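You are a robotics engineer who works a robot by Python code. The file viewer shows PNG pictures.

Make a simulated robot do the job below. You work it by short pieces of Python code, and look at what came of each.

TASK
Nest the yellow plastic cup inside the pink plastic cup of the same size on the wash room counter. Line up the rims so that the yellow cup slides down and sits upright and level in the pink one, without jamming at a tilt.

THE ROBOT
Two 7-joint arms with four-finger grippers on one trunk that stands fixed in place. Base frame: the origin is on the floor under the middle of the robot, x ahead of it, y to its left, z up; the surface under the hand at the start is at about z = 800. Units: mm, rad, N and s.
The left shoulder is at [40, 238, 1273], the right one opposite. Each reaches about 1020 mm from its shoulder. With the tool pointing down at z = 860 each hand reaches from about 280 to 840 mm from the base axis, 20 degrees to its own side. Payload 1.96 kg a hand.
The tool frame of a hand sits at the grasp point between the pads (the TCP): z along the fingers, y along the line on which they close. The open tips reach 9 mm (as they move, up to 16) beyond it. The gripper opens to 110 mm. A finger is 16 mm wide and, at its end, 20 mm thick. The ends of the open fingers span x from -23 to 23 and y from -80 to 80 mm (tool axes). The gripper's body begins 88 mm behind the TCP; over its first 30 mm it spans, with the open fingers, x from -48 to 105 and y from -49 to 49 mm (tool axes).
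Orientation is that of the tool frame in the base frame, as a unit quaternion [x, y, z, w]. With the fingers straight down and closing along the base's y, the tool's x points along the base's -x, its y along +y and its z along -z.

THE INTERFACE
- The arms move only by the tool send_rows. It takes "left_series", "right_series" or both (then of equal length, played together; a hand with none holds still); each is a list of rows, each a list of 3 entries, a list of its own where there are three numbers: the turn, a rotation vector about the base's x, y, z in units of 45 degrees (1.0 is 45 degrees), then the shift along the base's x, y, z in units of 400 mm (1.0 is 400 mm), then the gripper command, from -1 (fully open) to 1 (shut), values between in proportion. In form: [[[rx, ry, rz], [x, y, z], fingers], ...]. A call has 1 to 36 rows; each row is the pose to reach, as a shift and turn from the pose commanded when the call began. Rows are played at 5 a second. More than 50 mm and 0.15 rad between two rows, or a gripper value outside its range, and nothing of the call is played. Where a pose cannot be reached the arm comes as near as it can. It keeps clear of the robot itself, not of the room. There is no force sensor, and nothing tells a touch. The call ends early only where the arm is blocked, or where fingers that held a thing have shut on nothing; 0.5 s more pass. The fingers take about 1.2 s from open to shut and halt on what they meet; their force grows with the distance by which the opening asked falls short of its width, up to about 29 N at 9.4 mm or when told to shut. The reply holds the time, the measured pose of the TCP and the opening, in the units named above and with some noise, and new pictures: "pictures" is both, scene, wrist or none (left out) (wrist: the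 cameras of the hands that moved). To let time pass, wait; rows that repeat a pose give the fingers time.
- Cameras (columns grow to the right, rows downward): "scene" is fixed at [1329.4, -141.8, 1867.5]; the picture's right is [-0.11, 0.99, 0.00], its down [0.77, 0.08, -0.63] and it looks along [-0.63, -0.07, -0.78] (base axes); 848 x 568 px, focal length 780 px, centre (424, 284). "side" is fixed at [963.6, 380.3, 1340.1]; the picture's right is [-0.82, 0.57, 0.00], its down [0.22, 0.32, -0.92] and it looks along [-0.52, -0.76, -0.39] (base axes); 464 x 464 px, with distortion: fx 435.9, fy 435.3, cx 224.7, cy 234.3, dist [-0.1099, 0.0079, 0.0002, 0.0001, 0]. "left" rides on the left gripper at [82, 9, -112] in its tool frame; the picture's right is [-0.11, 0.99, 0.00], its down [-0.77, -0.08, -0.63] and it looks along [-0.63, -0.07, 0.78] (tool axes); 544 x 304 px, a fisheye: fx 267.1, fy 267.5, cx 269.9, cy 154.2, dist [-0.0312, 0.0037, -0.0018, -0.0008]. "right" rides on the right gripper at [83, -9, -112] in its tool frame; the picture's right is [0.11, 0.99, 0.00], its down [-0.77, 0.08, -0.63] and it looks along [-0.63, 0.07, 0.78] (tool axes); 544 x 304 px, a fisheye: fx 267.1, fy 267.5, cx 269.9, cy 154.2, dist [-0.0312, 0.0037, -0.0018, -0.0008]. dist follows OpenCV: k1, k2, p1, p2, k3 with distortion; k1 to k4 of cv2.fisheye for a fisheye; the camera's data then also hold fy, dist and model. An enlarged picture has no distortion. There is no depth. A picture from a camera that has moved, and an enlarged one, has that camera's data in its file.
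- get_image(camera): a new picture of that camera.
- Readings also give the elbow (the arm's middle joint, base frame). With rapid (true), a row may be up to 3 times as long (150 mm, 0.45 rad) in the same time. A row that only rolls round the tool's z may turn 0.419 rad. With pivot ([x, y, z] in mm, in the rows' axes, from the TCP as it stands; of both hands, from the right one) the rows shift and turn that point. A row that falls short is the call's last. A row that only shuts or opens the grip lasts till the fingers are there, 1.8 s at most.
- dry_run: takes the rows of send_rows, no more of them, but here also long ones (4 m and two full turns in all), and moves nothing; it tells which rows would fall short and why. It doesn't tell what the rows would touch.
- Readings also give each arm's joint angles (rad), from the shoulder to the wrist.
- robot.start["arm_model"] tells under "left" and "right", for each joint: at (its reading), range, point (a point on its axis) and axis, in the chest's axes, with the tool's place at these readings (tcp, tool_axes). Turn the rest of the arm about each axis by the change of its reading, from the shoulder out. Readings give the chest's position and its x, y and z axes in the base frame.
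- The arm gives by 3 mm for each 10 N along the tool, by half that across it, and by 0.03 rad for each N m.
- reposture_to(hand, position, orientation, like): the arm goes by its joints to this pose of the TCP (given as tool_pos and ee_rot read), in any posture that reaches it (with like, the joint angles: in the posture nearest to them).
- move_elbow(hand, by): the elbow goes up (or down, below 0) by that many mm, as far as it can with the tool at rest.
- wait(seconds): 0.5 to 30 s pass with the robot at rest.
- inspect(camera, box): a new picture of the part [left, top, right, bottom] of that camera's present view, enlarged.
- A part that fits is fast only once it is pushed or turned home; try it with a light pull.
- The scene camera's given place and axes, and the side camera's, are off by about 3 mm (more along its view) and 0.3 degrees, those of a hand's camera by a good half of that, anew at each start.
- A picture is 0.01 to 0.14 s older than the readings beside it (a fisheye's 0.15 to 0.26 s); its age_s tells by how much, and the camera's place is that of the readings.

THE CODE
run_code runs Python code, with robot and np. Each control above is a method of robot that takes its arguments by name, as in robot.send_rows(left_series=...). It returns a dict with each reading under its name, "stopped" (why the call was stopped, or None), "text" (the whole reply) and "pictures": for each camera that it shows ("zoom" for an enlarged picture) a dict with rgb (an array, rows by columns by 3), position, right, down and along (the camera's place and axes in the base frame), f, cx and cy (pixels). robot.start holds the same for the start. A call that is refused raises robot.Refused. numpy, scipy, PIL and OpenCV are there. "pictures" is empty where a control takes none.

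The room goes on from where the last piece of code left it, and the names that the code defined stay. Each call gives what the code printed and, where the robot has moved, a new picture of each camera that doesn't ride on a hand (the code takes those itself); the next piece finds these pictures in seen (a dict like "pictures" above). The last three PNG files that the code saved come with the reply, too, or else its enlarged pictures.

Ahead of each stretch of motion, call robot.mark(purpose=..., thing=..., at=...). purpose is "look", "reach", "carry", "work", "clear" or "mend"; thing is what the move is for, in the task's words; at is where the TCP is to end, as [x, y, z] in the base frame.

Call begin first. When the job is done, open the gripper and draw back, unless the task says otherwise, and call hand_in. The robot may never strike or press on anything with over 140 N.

Request:
begin()

```text
The code runs in /workdir/runs/start0.
time_s: 0.0
left_tool_pos: [445.7, 37.0, 1164.5]
left_ee_rot: [0.191, 0.982, -0.001, 0.0]
left_grip_width: 109.8
left_joint angles: [1.936, 0.401, -1.669, 2.065, -1.792, 1.752, -2.436]
left_elbow: [433.3, 381.5, 1421.0]
right_tool_pos: [464.9, -528.7, 1111.5]
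right_ee_rot: [0.193, 0.981, -0.001, 0.0]
right_grip_width: 110.1
right_joint angles: [1.478, -0.161, 1.279, 1.892, 0.686, 2.367, 0.923]
right_elbow: [479.2, -199.1, 1241.6]
chest position: [0.5, 0.2, 1273.2]
chest axes: [[1.0, 0.0, 0.0], [0.0, 1.0, 0.0], [0.0, 0.0, 1.0]]
at 0 s; pictures: scene, side
```

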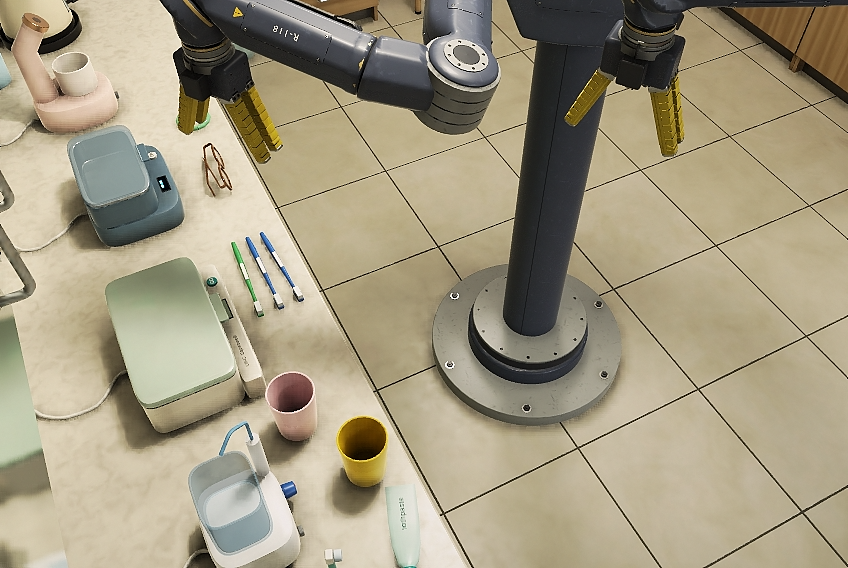

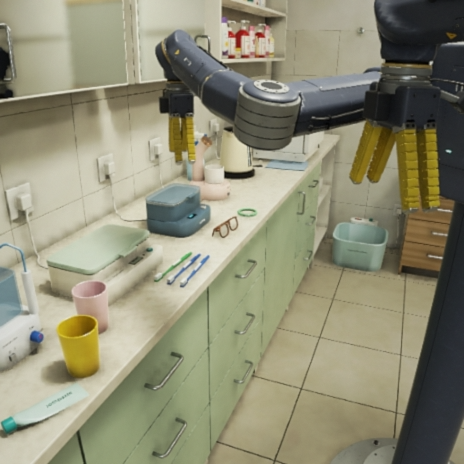

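```python
print(robot.start.keys())
print(robot.start['arm_model'])
for k,v in robot.start['pictures'].items():
    print(k,{a:b for a,b in v.items() if a!='rgb'})
from PIL import Image
z1=robot.inspect(camera='scene',box=[250,355,410,500])
z2=robot.inspect(camera='side',box=[35,270,145,390])
for n,z in (('z1',z1),('z2',z2)):
    p=z['pictures']['zoom'];print({a:b for a,b in p.items() if a!='rgb'},p['rgb'].shape)
    Image.fromarray(p['rgb']).save(n+'.png')
```

```text
dict_keys(['stopped', 'text', 'time_s', 'left_tool_pos', 'left_ee_rot', 'left_grip_width', 'left_joint angles', 'left_elbow', 'right_tool_pos', 'right_ee_rot', 'right_grip_width', 'right_joint angles', 'right_elbow', 'chest position', 'chest axes', 'pictures', 'arm_model'])
{'left': {'at': [1.93574, 0.40125, -1.66836, 2.06472, -1.7921, 1.75266, -2.43735], 'range': [[-1.15192, 2.96706], [-0.40143, 2.56563], [-2.56563, 2.56563], [0.03491, 2.51327], [-2.86234, 2.86234], [-2.86234, 2.86234], [-3.00197, 3.00197]], 'point': [[40.0, 161.1, 0.0], [40.0, 238.3, 0.0], [154.2, 290.2, 43.6], [433.7, 380.9, 147.0], [458.7, 268.9, 144.8], [445.3, 37.2, 118.2], [445.3, 37.1, 63.2]], 'axis': [[0.0, -1.0, 0.0], [-0.3569, 0.0, 0.9341], [-0.8599, -0.3906, -0.3285], [0.3197, 0.0896, -0.9433], [0.0574, 0.9919, 0.1137], [0.767, 0.4027, 0.4996], [0.0002, 0.0009, 1.0]], 'slides': [False, False, False, False, False, False, False], 'tcp': [445.2, 37.0, -109.6], 'tool_axes': [[-0.9274, 0.3741, -0.0001], [0.3741, 0.9274, -0.0009], [-0.0002, -0.0009, -1.0]]}, 'right': {'at': [1.47847, -0.1604, 1.2802, 1.89229, 0.68557, 2.36684, 0.92258], 'range': [[-1.15192, 2.96706], [-0.40143, 2.56563], [-2.56563, 2.56563], [0.03491, 2.51327], [-2.86234, 2.86234], [-2.86234, 2.86234], [-3.00197, 3.00197]], 'point': [[40.0, -161.1, 0.0], [40.0, -238.3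, 0.0], [170.5, -217.1, -12.1], [480.9, -198.9, -31.3], [498.1, -308.0, 0.1], [465.2, -529.4, 66.9], [465.2, -529.4, 11.9]], 'axis': [[0.0, -1.0, 0.0], [-0.0923, 0.0, -0.9957], [0.983, 0.1597, -0.0911], [-0.0428, -0.2829, -0.9582], [-0.141, -0.9478, 0.2861], [0.443, -0.7444, -0.4996], [0.0003, -0.0006, -1.0]], 'slides': [False, False, False, False, False, False, False], 'tcp': [465.3, -529.5, -160.9], 'tool_axes': [[-0.9265, 0.3764, -0.0005], [0.3764, 0.9265, -0.0004], [0.0003, -0.0006, -1.0]]}}
scene {'position': array([1329.4, -141.8, 1867.5]), 'right': array([-0.109,  0.994,  0.   ]), 'down': array([ 0.7725,  0.0847, -0.6293]), 'along': array([-0.6256, -0.0686, -0.7772]), 'f': 780.3, 'cx': 424.0, 'cy': 284.0, 'age_s': 0.116}
right {'position': array([ 387. , -504.8, 1226.5]), 'right': array([2.761e-01, 9.611e-01, 7.000e-04]), 'down': array([ 0.7467, -0.215 ,  0.6295]), 'along': array([ 0.6052, -0.1734, -0.777 ]), 'f': 267.1, 'cx': 269.9, 'cy': 154.2, 'fy': 267.5, 'dist': array([-0.0312,  0.0037, -0.0018, -0.0008]), 'model': 'fisheye', 'age_s': 0.226}
left {'position': array([ 372.4,   76.2, 1274.5]), 'right': array([4.725e-01, 8.814e-01, 4.000e-04]), 'down': array([ 0.6842, -0.3672,  0.6301]), 'along': array([ 0.5555, -0.2974, -0.7765]), 'f': 267.1, 'cx': 269.9, 'cy': 154.2, 'fy': 267.5, 'dist': array([-0.0312,  0.0037, -0.0018, -0.0008]), 'model': 'fisheye', 'age_s': 0.182}
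side {'position': array([ 963.6,  380.3, 1340.1]), 'right': array([-0.825 ,  0.5652,  0.    ]), 'down': array([ 0.2209,  0.3224, -0.9205]), 'along': array([-0.5202, -0.7593, -0.3908]), 'f': 435.9, 'cx': 224.7, 'cy': 234.3, 'fy': 435.3, 'dist': array([-1.099e-01,  7.900e-03,  2.000e-04,  1.000e-04,  0.000e+00]), 'model': 'radial', 'age_s': 0.113}
{'position': array([1329.4, -141.8, 1867.5]), 'right': array([-0.109,  0.994,  0.   ]), 'down': array([ 0.7725,  0.0847, -0.6293]), 'along': array([-0.6256, -0.0686, -0.7772]), 'f': 3056.6, 'cx': 792.2, 'cy': -278.1, 'age_s': 0.116} (568, 848, 3)
{'position': array([ 963.6,  380.3, 1340.1]), 'right': array([-0.825 ,  0.5652,  0.    ]), 'down': array([ 0.2209,  0.3224, -0.9205]), 'along': array([-0.5202, -0.7593, -0.3908]), 'f': 1606.2, 'cx': 742.1, 'cy': -132.5, 'age_s': 0.113} (464, 464, 3)
at 0 s; pictures: z1.png, z2.png
```

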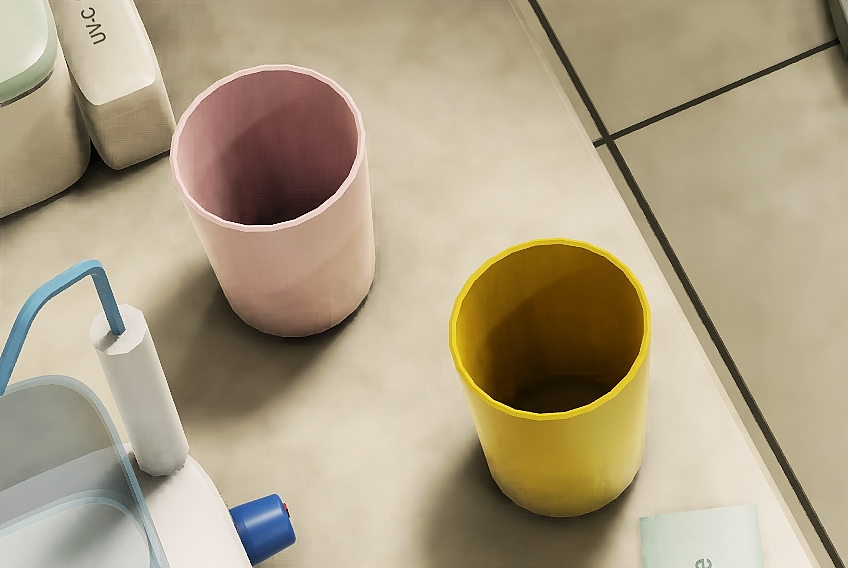

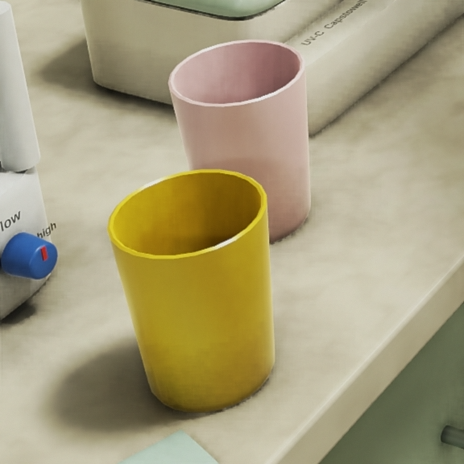

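```python
import cv2, pickle
def zoom(cam,box,n):
    p=robot.inspect(camera=cam,box=box)['pictures']['zoom']
    Image.fromarray(p['rgb']).save(n+'.png'); return p
SY=zoom('scene',[310,405,415,495],'SY')
SP=zoom('scene',[240,360,345,450],'SP')
DY=zoom('side',[40,305,120,385],'DY')
DP=zoom('side',[52,268,132,348],'DP')
L0=robot.get_image(camera='left')['pictures']['left']
R0=robot.get_image(camera='right')['pictures']['right']
Image.fromarray(np.vstack([L0['rgb'],R0['rgb']])).resize((1088,1216)).save('w.png')
Image.fromarray(np.hstack([DY['rgb'],DP['rgb']])).resize((1856,928),Image.LANCZOS).save('d.png')
Image.fromarray(np.hstack([SY['rgb'],SP['rgb']])).save('s.png')
```

```text
at 0 s; pictures: w.png, d.png, s.png
```

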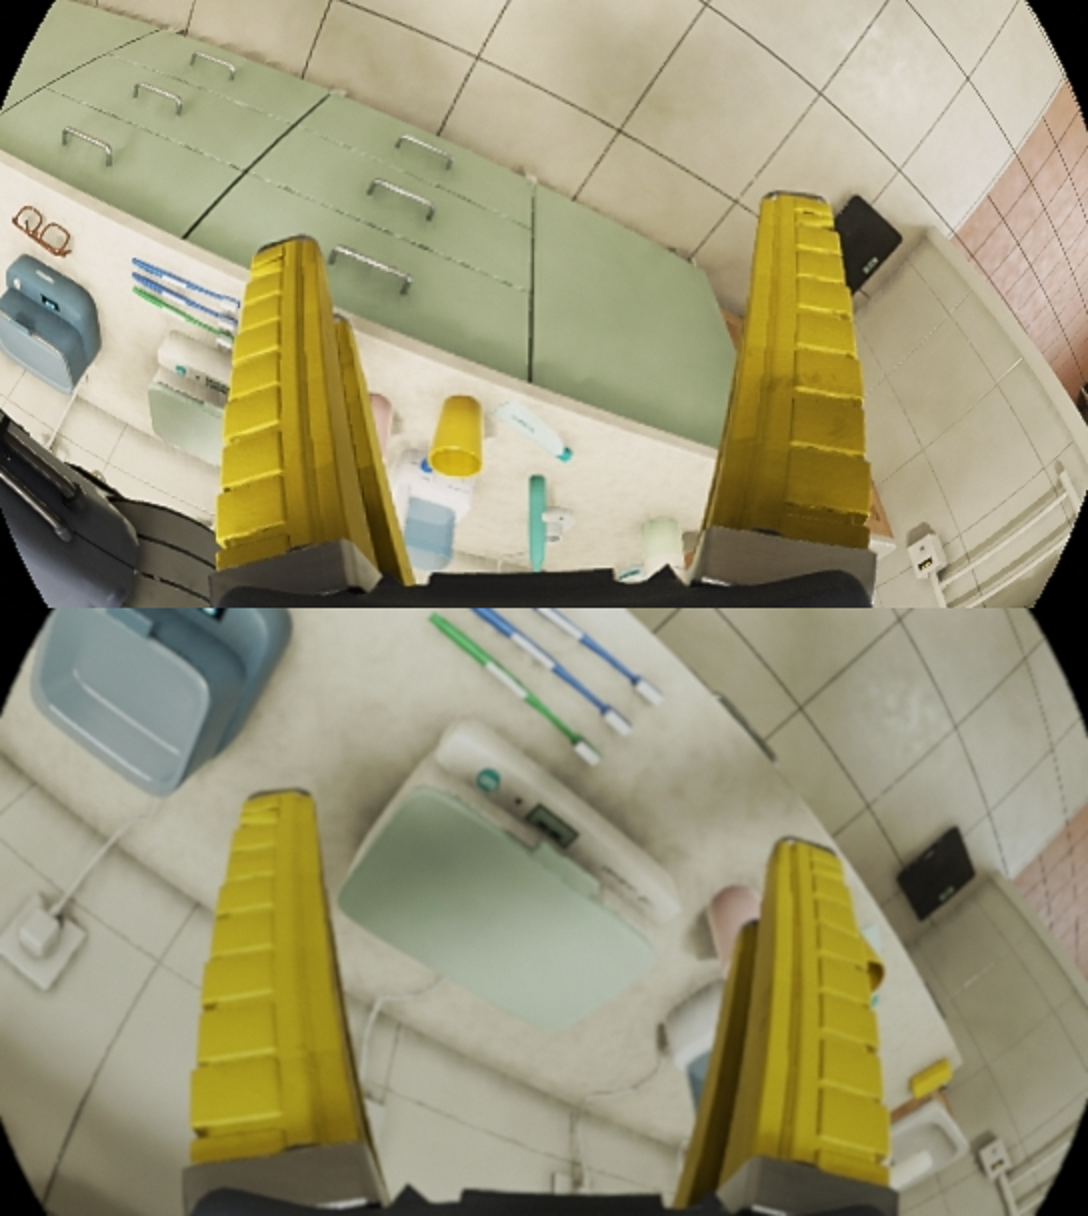

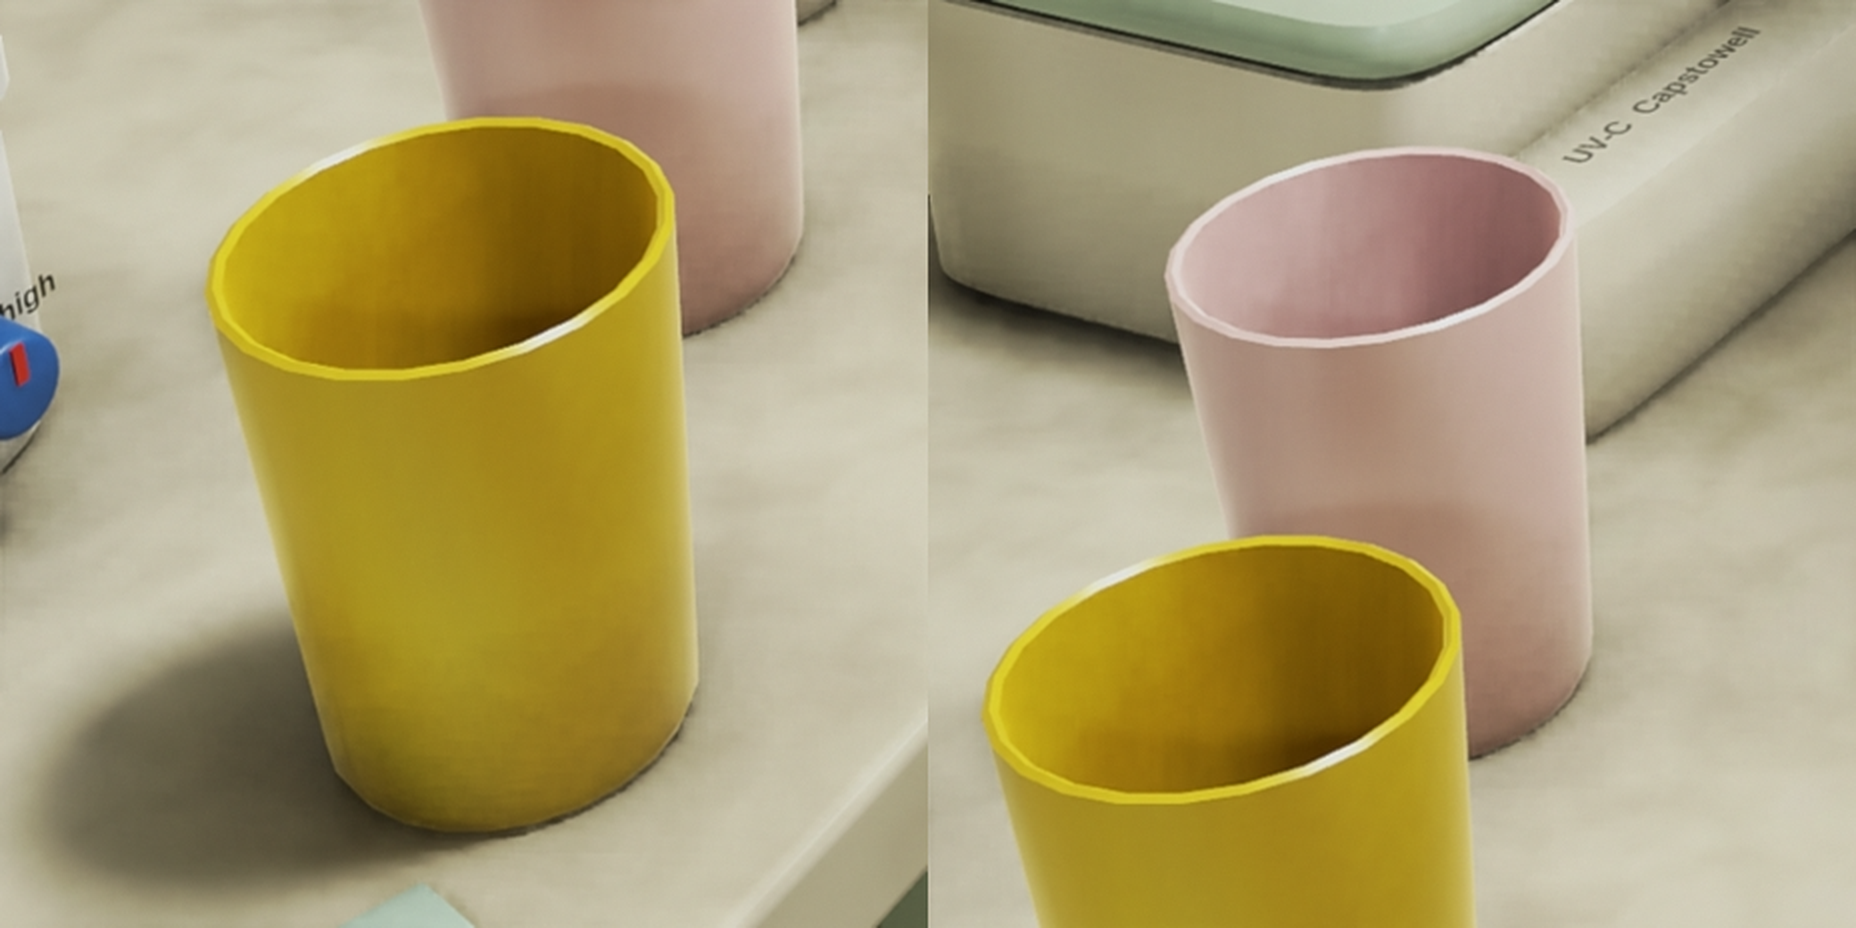

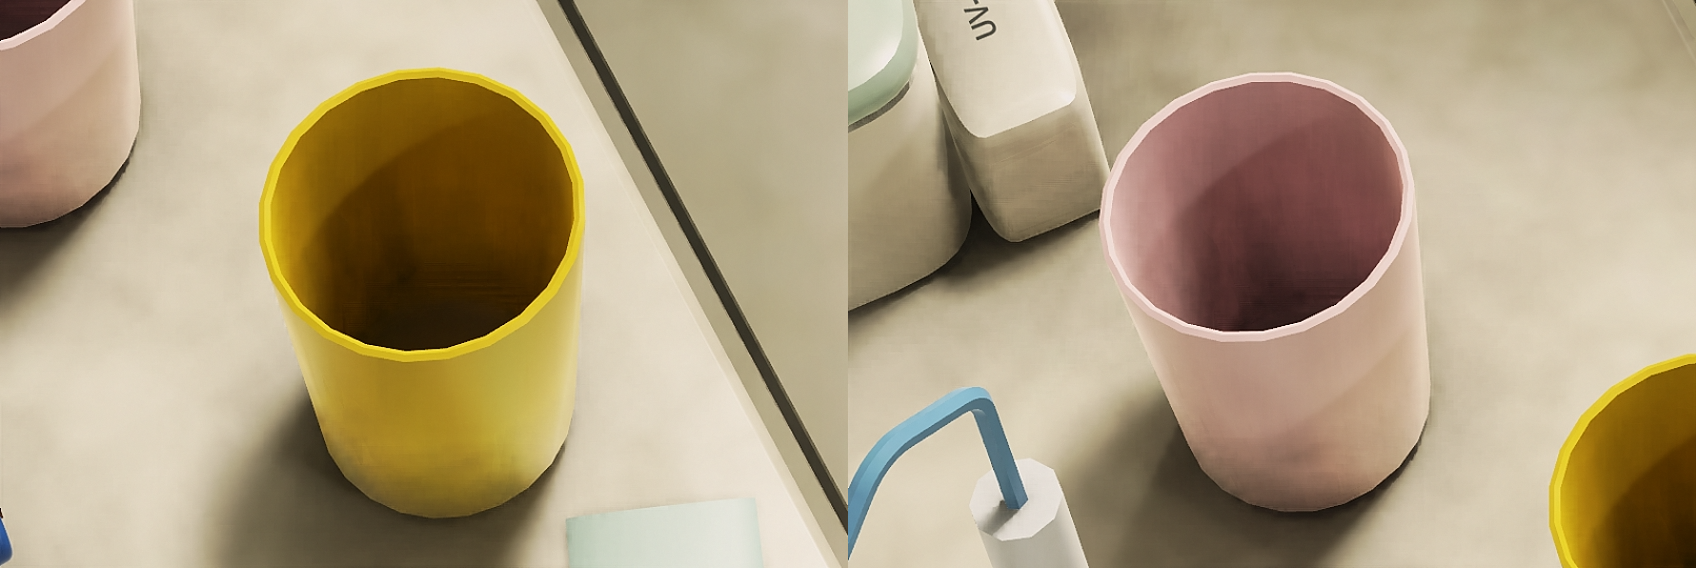

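```python
from scipy.optimize import least_squares
from scipy.spatial.transform import Rotation as Rot
def ray(p,u,v):
    x=(u-p['cx'])/p['f']; y=(v-p['cy'])/p.get('fy',p['f'])
    if p.get('model')=='fisheye':
        x,y=cv2.fisheye.undistortPoints(np.array([[[x,y]]],float),np.eye(3),np.array(p['dist']))[0,0]
    elif p.get('model')=='radial':
        x,y=cv2.undistortPoints(np.array([[[x,y]]],float),np.eye(3),np.array(p['dist']))[0,0]
    d=p['right']*x+p['down']*y+p['along']; return d/np.linalg.norm(d)
def onz(p,u,v,z):
    d=ray(p,u,v); return p['position']+d*(z-p['position'][2])/d[2]
def proj(p,P):
    P=np.atleast_2d(P)-p['position']; c=np.stack([P@p['right'],P@p['down'],P@p['along']],1)
    xy=c[:,:2]/c[:,2:]
    if p.get('model')=='fisheye':
        r=np.linalg.norm(c[:,:2],axis=1); th=np.arctan2(r,c[:,2]); k=p['dist']
        td=th*(1+k[0]*th**2+k[1]*th**4+k[2]*th**6+k[3]*th**8); xy=c[:,:2]*(td/np.maximum(r,1e-9))[:,None]
    elif p.get('model')=='radial':
        xy=cv2.projectPoints(c,np.zeros(3),np.zeros(3),np.eye(3),np.array(p['dist']))[0][:,0]
    return xy*[p['f'],p.get('fy',p['f'])]+[p['cx'],p['cy']]
def tri(obs):
    A=np.zeros((3,3));b=np.zeros(3)
    for p,u,v in obs:
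        d=ray(p,u,v);M=np.eye(3)-np.outer(d,d);A+=M;b+=M@p['position']
    X=np.linalg.solve(A,b)
    return X,[np.linalg.norm(np.cross(X-p['position'],ray(p,u,v))) for p,u,v in obs]
def circ(c,r,n=720):
    t=np.linspace(0,2*np.pi,n,endpoint=False);return np.array(c)+r*np.stack([np.cos(t),np.sin(t),0*t],1)
def cres(p,pts,c,r):
    uv=proj(p,circ(c,r)); out=[]
    for q in pts:
        i=np.argmin(((uv-q)**2).sum(1)); t=uv[(i+1)%len(uv)]-uv[i-1]; t/=np.linalg.norm(t)
        d=q-uv[i]; out.append((t[0]*d[1]-t[1]*d[0])*np.linalg.norm(np.array(c)-p['position'])/p['f'])
    return out
sy_r=np.array([(438,68),(396,69),(353,82),(315,107),(285,141),(266,181),(259,224),(266,267),(327,339),(364,356),(406,362),(449,359),(491,345),(529,320),(577,244),(584,202),(579,160),(545,99),(480,75)],float)
sp_r=np.array([(1290,72),(1250,72),(1209,84),(1171,104),(1138,134),(1112,172),(1100,214),(1105,255),(1160,318),(1230,341),(1275,339),(1320,324),(1390,264),(1414,186),(1408,148),(1365,93)],float)-[848,0]
dy_r=np.array([(540,117),(480,117),(416,125),(350,145),(290,176),(241,214),(212,256),(206,296),(256,360),(315,378),(380,380),(450,372),(520,352),(590,320),(640,278),(674,200),(653,158),(600,128)],float)/2
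dp_r=(np.array([(1440,147),(1385,147),(1330,156),(1270,174),(1220,203),(1183,236),(1166,272),(1215,334),(1300,347),(1360,344),(1440,326),(1500,301),(1550,265),(1575,215),(1555,178),(1500,153)],float)-[928,0])/2
sy_b=np.array([(330,460),(347,486),(375,506),(406,516),(440,518),(478,513),(513,498),(545,472),(566,440)],float)
sp_b=np.array([(1203,468),(1225,490),(1255,506),(1290,512),(1325,509),(1362,496),(1395,472),(1420,437)],float)-[848,0]
dy_b=np.array([(337,772),(365,805),(410,826),(470,832),(530,824),(590,803),(645,769),(682,725),(697,690)],float)/2
dp_b=(np.array([(1472,757),(1520,738),(1560,711),(1585,675)],float)-[928,0])/2
fits={}
for name,obs,x0 in (('Yrim',[(SY,sy_r),(DY,dy_r)],[850,-300,900,38]),('Prim',[(SP,sp_r),(DP,dp_r)],[800,-400,900,38]),('Ybot',[(SY,sy_b),(DY,dy_b)],[850,-280,800,30]),('Pbot',[(SP,sp_b),(DP,dp_b)],[800,-400,800,30])):
    if 'rim' in name: x0=list(onz(obs[0][0],*obs[0][1].mean(0),900))+[38]
    else: x0=list(fits[name[0]+'rim'][:3]-[0,0,100])+[30]
    r=least_squares(lambda x:np.concatenate([cres(p,pts,x[:3],x[3]) for p,pts in obs]),x0,diff_step=1e-4)
    fits[name]=r.x; print(name,r.x.round(1),np.sqrt((r.fun**2).mean()).round(2))
    for p,pts in obs:
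        z=r.x[2]
        q=least_squares(lambda x:cres(p,pts,[x[0],x[1],z],x[2]),r.x[[0,1,3]],diff_step=1e-4); print('   ',q.x.round(1),np.sqrt((q.fun**2).mean()).round(2))
```

```text
Yrim [ 827.4 -282.3  899.    35.9] 2.76
    [ 830.9 -281.9   35.7] 0.53
    [ 822.4 -283.8   35.6] 0.17
Prim [ 766.4 -396.2  899.2   35.8] 2.41
    [ 769.6 -396.1   35.5] 0.35
    [ 761.3 -397.9   35.5] 0.3
Ybot [ 825.2 -283.4  815.6   37. ] 2.45
    [ 834.2 -281.5   30.4] 0.26
    [ 825.1 -272.    28.5] 0.11
Pbot [ 766.4 -397.1  808.    32.5] 0.69
    [ 770.3 -396.1   29.3] 0.04
    [ 761.8 -393.1   27.2] 0.02
at 0 s; pictures: none, as the robot has not moved
```

```python
GR=zoom('scene',[150,30,310,175],'GR')
GL=zoom('scene',[550,25,710,170],'GL')
GRd=zoom('side',[135,80,225,170],'GRd')
GLd=zoom('side',[330,80,464,214],'GLd')
Image.fromarray(np.hstack([GR['rgb'],GL['rgb']])).save('g1.png')
Image.fromarray(np.hstack([GRd['rgb'],GLd['rgb']])).resize((1856,928),Image.LANCZOS).save('g2.png')
LZ=zoom('left',[175,180,275,255],'LZ')
print({a:b for a,b in LZ.items() if a!='rgb'})
```

```text
{'position': array([ 372.4,   76.2, 1274.5]), 'right': array([4.725e-01, 8.814e-01, 4.000e-04]), 'down': array([ 0.6842, -0.3672,  0.6301]), 'along': array([ 0.5555, -0.2974, -0.7765]), 'f': 1310.1, 'cx': 517.3, 'cy': -65.8, 'age_s': 0.182}
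at 0 s; pictures: g1.png, g2.png, LZ.png
```

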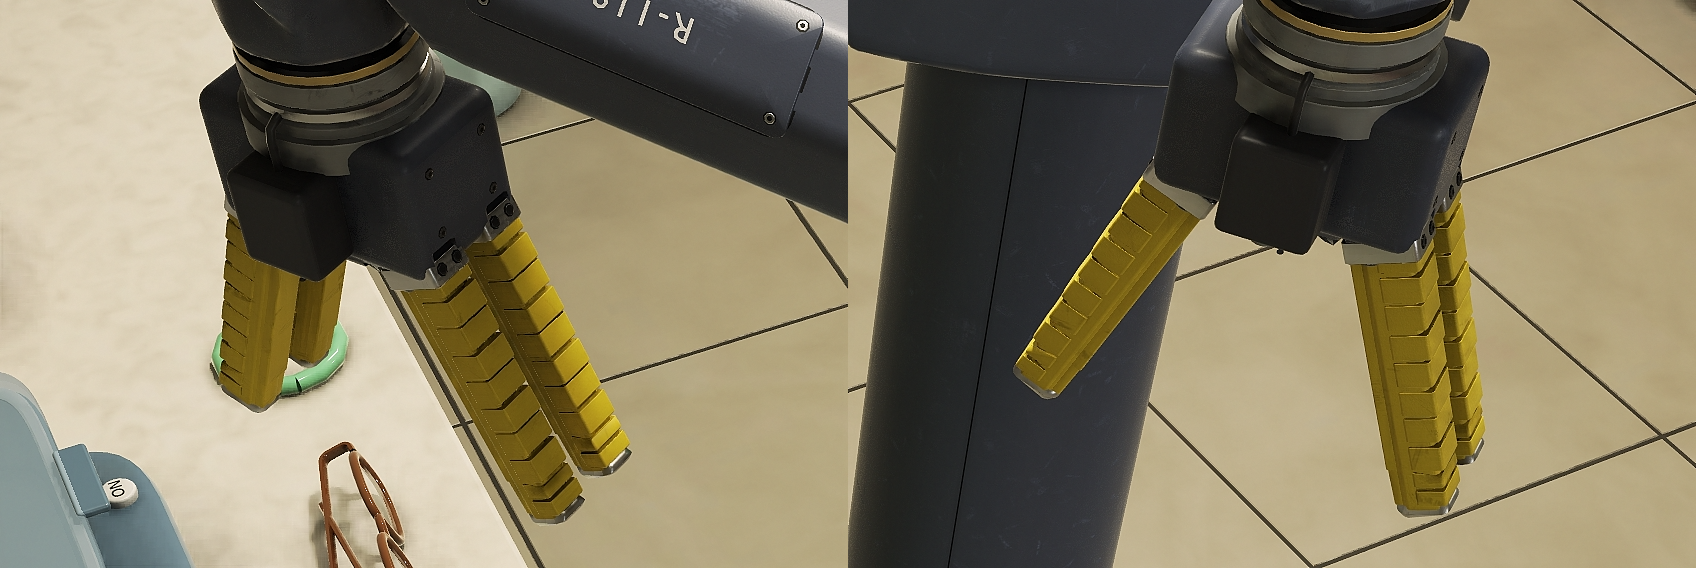

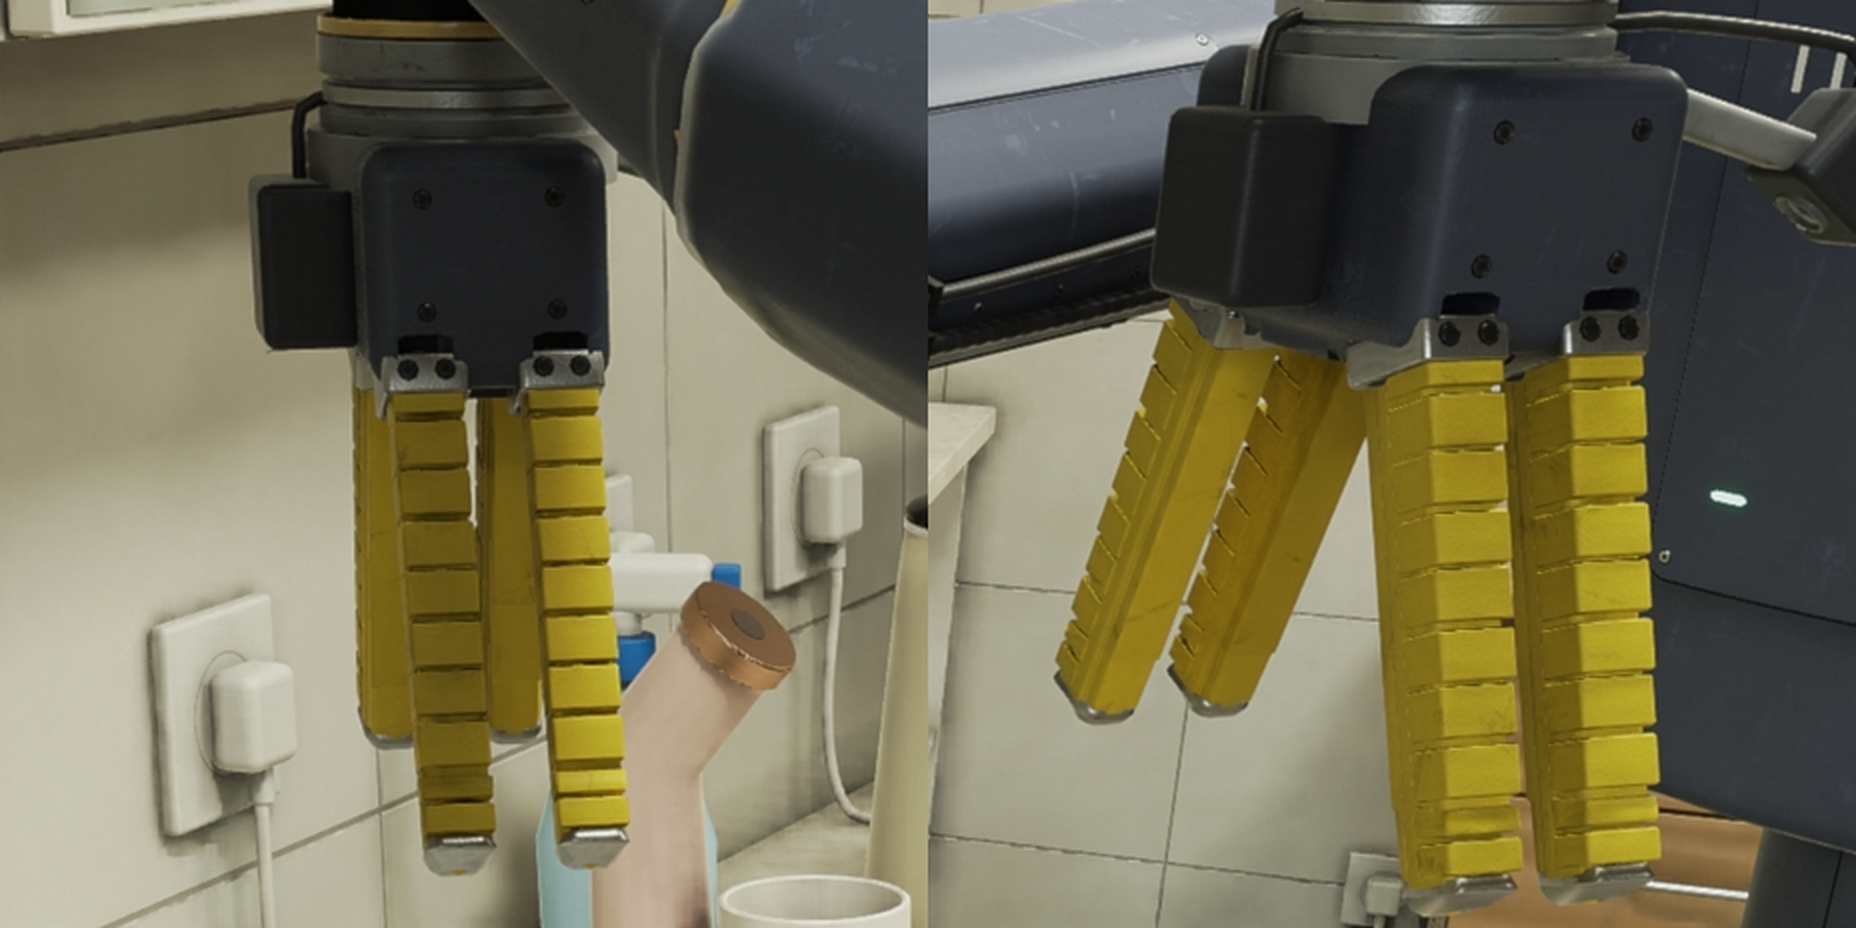

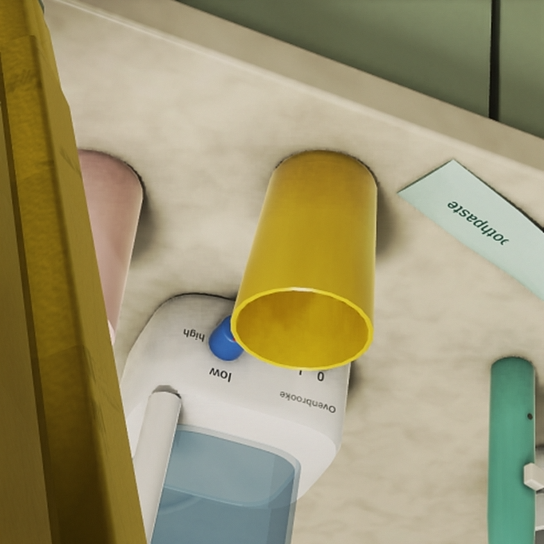

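```python
from scipy.ndimage import map_coordinates, gaussian_filter
def edge_pts(p,P3,N3,w=5,sig=0.8):
    # refine projected model points along normal to strongest colour edge
    im=np.stack([gaussian_filter(p['rgb'][...,k].astype(float),sig) for k in range(3)],-1)
    a=proj(p,P3); t=proj(p,P3+0.1*N3)-a; t/=np.linalg.norm(t,axis=1)[:,None]; n=np.stack([-t[:,1],t[:,0]],1)
    s=np.arange(-w,w+.01,0.25); out=[]
    for q,m in zip(a,n):
        xy=q+s[:,None]*m
        if xy.min()<1 or xy[:,0].max()>im.shape[1]-2 or xy[:,1].max()>im.shape[0]-2: continue
        v=np.stack([map_coordinates(im[...,k],[xy[:,1],xy[:,0]],order=1) for k in range(3)],1)
        g=np.linalg.norm(v[4:]-v[:-4],axis=1); i=np.argmax(g)
        if g[i]>5 and 0<i<len(g)-1: out.append(xy[i+2])
    return np.array(out)
lz_r=np.array([(231,320),(240,301),(265,290),(298,287),(330,292),(357,306),(374,328),(370,349),(350,364),(320,371),(285,368),(255,357),(237,340)],float)
lz_b=np.array([(274,172),(282,160),(300,152),(322,150),(345,154),(365,165),(376,182)],float)
for z in (895,899,903):
    q=least_squares(lambda x:cres(LZ,lz_r,[x[0],x[1],z],x[2]),[826,-283,35],diff_step=1e-4); print(z,q.x.round(1))
# per camera: bottom on the same axis as rim
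for nm,p,pr,pb in (('SY',SY,sy_r,sy_b),('DY',DY,dy_r,dy_b),('SP',SP,sp_r,sp_b),('LZ',LZ,lz_r,lz_b)):
    c=onz(p,*pr.mean(0),899)
    q=least_squares(lambda x:np.r_[cres(p,pr,[x[0],x[1],899],x[2]),cres(p,pb,[x[0],x[1],x[3]],x[4])],[c[0],c[1],35.5,800,29],diff_step=1e-4); print(nm,q.x.round(1),np.sqrt((q.fun**2).mean()).round(2))
sy_i=np.array([(437,77),(397,79),(357,91),(321,114),(294,146),(276,183),(270,223),(277,263),(333,329),(368,345),(407,351),(447,349),(487,336),(523,312),(567,241),(573,202),(569,164),(537,105),(477,84)],float)
q=least_squares(lambda x:cres(SY,sy_i,[x[0],x[1],899],x[2]),[830,-282,33],diff_step=1e-4); print('inner',q.x.round(2))
S0=robot.start['pictures']['scene'];D0=robot.start['pictures']['side']
print('edge',onz(S0,220,100,800),onz(S0,470,566,800))
print('flosser tip',tri([(S0,245,423),(D0,22,252)]),'handle top',tri([(S0,252,439),(D0,27,273)]))
def pose(r,h='right'): return np.array(r[h+'_tool_pos'],float),Rot.from_quat(r[h+'_ee_rot'])
Rdown=Rot.from_matrix(np.diag([-1,1,-1]))
def ori(yaw,lean): return Rot.from_euler('z',yaw,degrees=True)*Rot.from_euler('y',-lean,degrees=True)*Rdown
def row(p0,R0,p,R,g): return [list(map(float,(R*R0.inv()).as_rotvec()/(np.pi/4))),list(map(float,(np.array(p)-p0)/400)),float(g)]
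p0,R0_=pose(robot.start)
for lean in (0,10,15,20):
    R=ori(-8,lean)
    rows=[row(p0,R0_,p,R,-1) for p in ([800,-280,980],[826,-283,895],[826,-283,1020],[765,-397,1020],[765,-397,925])]
    print(lean,R.as_matrix()[:,2].round(2),robot.dry_run(right_series=rows)['text'])
```

```text
895 [ 815.8 -281.6   35.5]
899 [ 811.2 -277.9   35.1]
903 [ 806.5 -274.1   34.8]
SY [ 830.9 -282.1   35.7  809.5   30.8] 0.48
DY [ 822.5 -283.8   35.6  806.1   29. ] 0.16
SP [ 769.5 -396.2   35.5  807.1   29.6] 0.3
LZ [ 811.2 -277.8   35.1  807.6   28.3] 0.41
inner [ 830.81 -281.9    33.35]
edge [   6.47494565 -733.33613476  800.        ] [ 954.47375078 -119.90177596  800.        ]
flosser tip (array([ 874.3749381 , -416.96811361, 1001.24553708]), [np.float64(3.603566820418953), np.float64(3.6035668204192812)]) handle top (array([ 873.26670449, -416.02543897,  957.39757176]), [np.float64(3.691036227839387), np.float64(3.691036227839051)])
0 [ 0.  0. -1.] right hand would fall short: row 2, 3 (row 2: the arm is stretched; short by 27.0 mm and 0.0 rad; another posture of the arm reaches the last pose)
10 [ 0.17 -0.02 -0.98] every row is in reach
15 [ 0.26 -0.04 -0.97] every row is in reach
20 [ 0.34 -0.05 -0.94] every row is in reach
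at 0 s; pictures: scene, side
```

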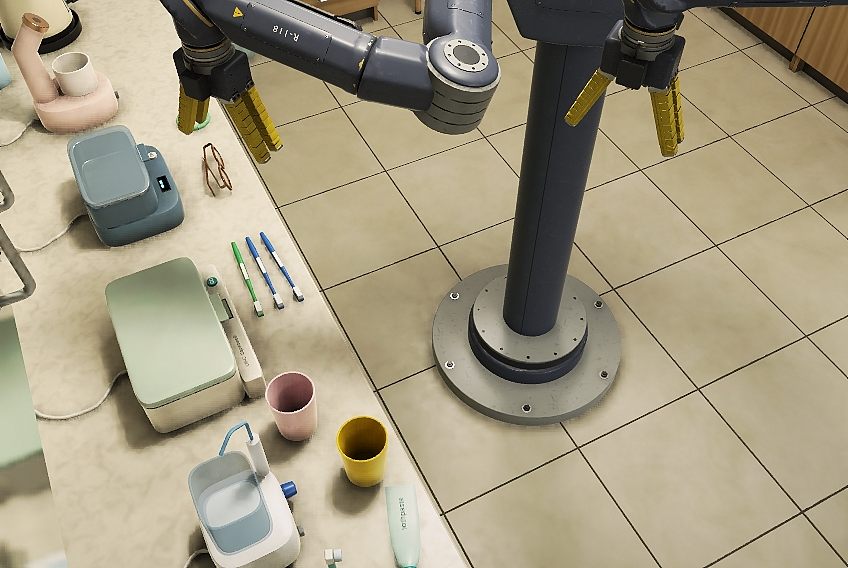

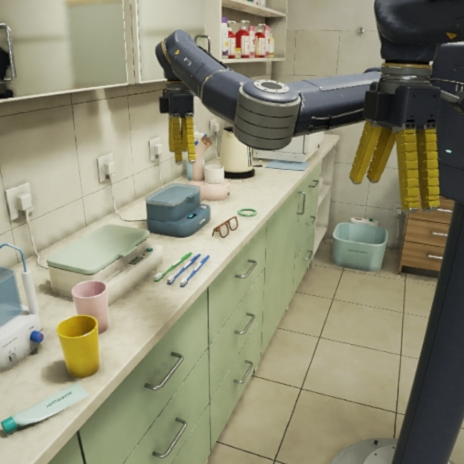

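```python
A=zoom('scene',[90,245,330,450],'A'); B=zoom('side',[35,205,175,345],'B')
Image.fromarray(B['rgb']).resize((928,928),Image.LANCZOS).save('B.png')
```

```text
at 0 s; pictures: A.png, B.png
```

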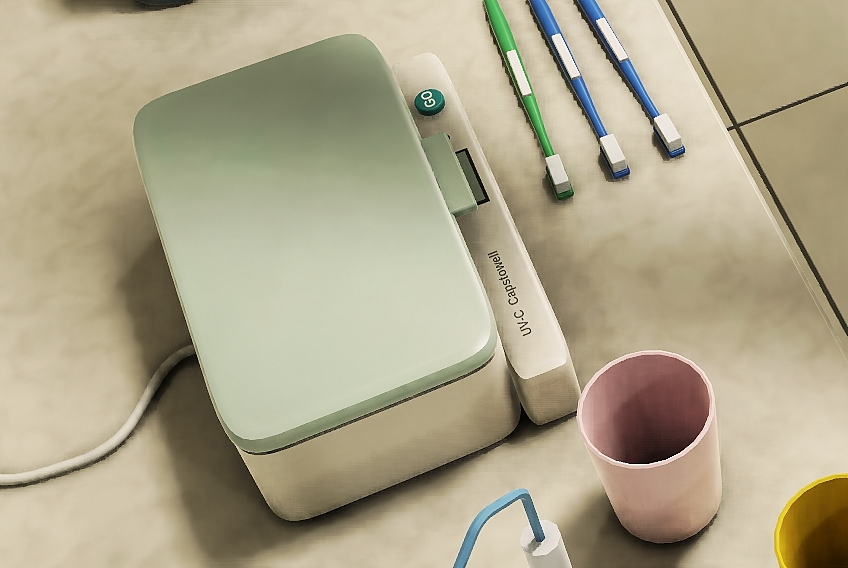

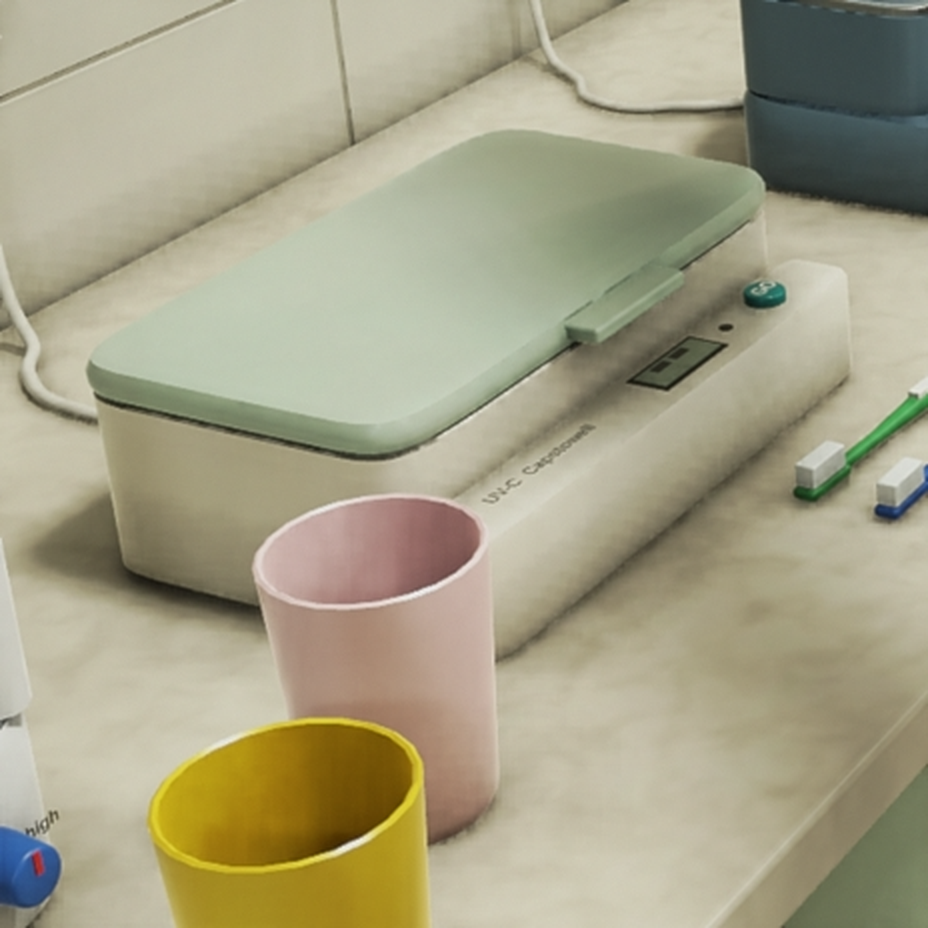

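```python
print('lid tab',tri([(A,476,206),(B,596/2,331/2)]),'lid corner',tri([(A,482,350),(B,385/2,423/2)]),'brush',tri([(A,566,197),(B,808/2,498/2)]))
from scipy.spatial.transform import Slerp
cmd={'p':p0.copy(),'R':R0_,'g':-1.0}
def gw(w): return 1-w/55
def ease(n): 
    t=np.arange(1,n+1)/n; return t*t*(3-2*t)
def bez(P,s):
    P=np.array(P,float)
    def f(t):
        Q=P.copy()
        while len(Q)>1: Q=(1-t)*Q[:-1]+t*Q[1:]
        return Q[0]
    C=np.array([f(t) for t in np.linspace(0,1,300)]); L=np.r_[0,np.cumsum(np.linalg.norm(np.diff(C,axis=0),axis=1))]
    if L[-1]<1e-6: return np.repeat(P[:1],len(s),0)
    return np.stack([np.interp(s*L[-1],L,C[:,k]) for k in range(3)],1)
def play(ps,Rs,gs,dry=False,pictures=None):
    rows=[row(cmd['p'],cmd['R'],p,R,g) for p,R,g in zip(ps,Rs,gs)]
    if dry: return robot.dry_run(right_series=rows)['text']
    r=robot.send_rows(right_series=rows,**({'pictures':pictures} if pictures else {}))
    cmd.update(p=np.array(ps[-1],float),R=Rs[len(ps)-1],g=gs[-1])
    print('stopped',r['stopped'],'pos',r['right_tool_pos'],'w',r['right_grip_width'],'roterr',np.degrees((pose(r)[1]*cmd['R'].inv()).as_rotvec()).round(2),'elbow',r['right_elbow'],r['right_joint angles'])
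    return r
def go(via,R=None,g=None,n=10,**k):
    s=ease(n); R=cmd['R'] if R is None else R; g=cmd['g'] if g is None else g
    return play(bez([cmd['p']]+list(via),s),Slerp([0,1],Rot.concatenate([cmd['R'],R]))(s),cmd['g']+(g-cmd['g'])*s,**k)
RG=ori(-6,15)
pre=np.array([810,-285,950.])
via=[[770,-290,1060],pre]
t=go(via,RG,gw(96),n=16,dry=True);print(t)
if 'every row' in t:
    robot.mark(purpose='reach',thing='yellow plastic cup',at=[822,-286,889])
    r=go(via,RG,gw(96),n=16)
    W1=robot.get_image(camera='right')['pictures']['right']
    Image.fromarray(W1['rgb']).resize((1088,608),Image.LANCZOS).save('W1.png')
```

```text
lid tab (array([ 639.97219706, -523.54486085,  888.34823944]), [np.float64(3.93155190255917), np.float64(3.9315519025590997)]) lid corner (array([ 730.32290152, -495.91706386,  887.21338451]), [np.float64(5.742160806316404), np.float64(5.7421608063162415)]) brush (array([ 568.83383095, -502.99818622,  804.70258625]), [np.float64(3.883898724378525), np.float64(3.883898724378457)])
every row is in reach
stopped None pos [810.1, -285.9, 950.2] w 97.5 roterr [0.22 0.25 0.01] elbow [434.7, -167.6, 1088.4] [1.072, -0.201, 0.611, 1.014, 1.888, 2.018, 2.189]
at 4 s; pictures: scene, side, W1.png
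```

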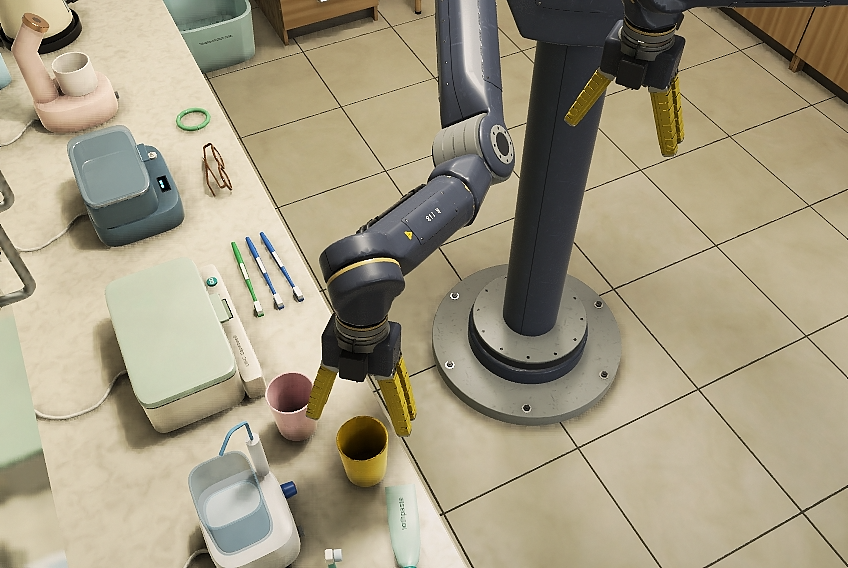

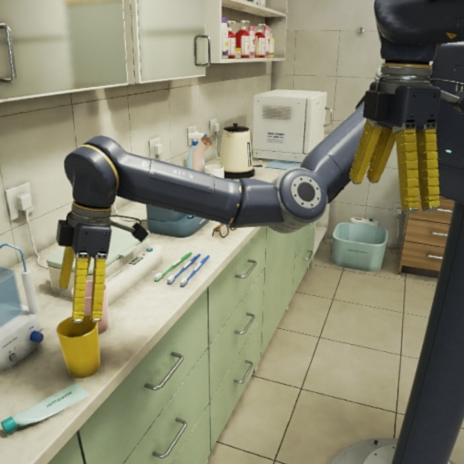

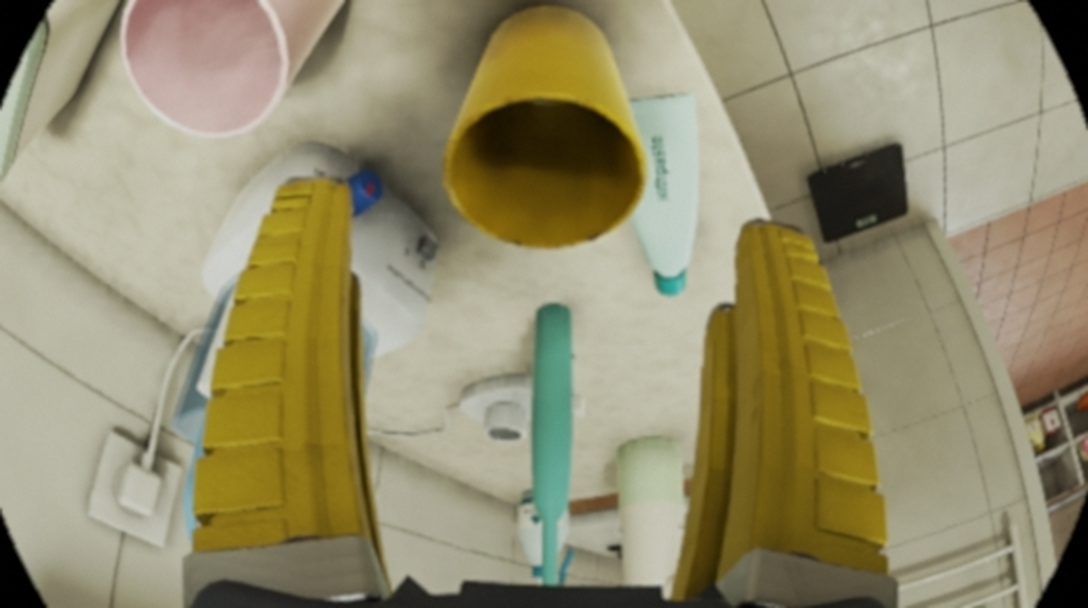

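```python
WY=zoom('right',[205,0,340,135],'WY'); WP=zoom('right',[50,0,180,90],'WP')
Image.fromarray(np.hstack([WY['rgb'],WP['rgb']])).resize((2*2*WY['rgb'].shape[1]*3//4,2*WY['rgb'].shape[0]*3//4),Image.LANCZOS).save('w.png')
print(WY['rgb'].shape,{a:b for a,b in WY.items() if a!='rgb'})
S1=zoom('scene',[260,350,450,500],'S1'); D1=zoom('side',[25,245,160,380],'D1')
Image.fromarray(D1['rgb']).resize((928,928),Image.LANCZOS).save('D1.png')
```

```text
(544, 544, 3) {'position': array([ 701.9, -283.3, 1037.8]), 'right': array([ 2.000e-04,  9.997e-01, -2.510e-02]), 'down': array([0.5906, 0.0201, 0.8066]), 'along': array([ 0.807 , -0.015 , -0.5904]), 'f': 895.5, 'cx': 261.0, 'cy': 608.2, 'age_s': 0.218}
at 4 s; pictures: w.png, S1.png, D1.png
```

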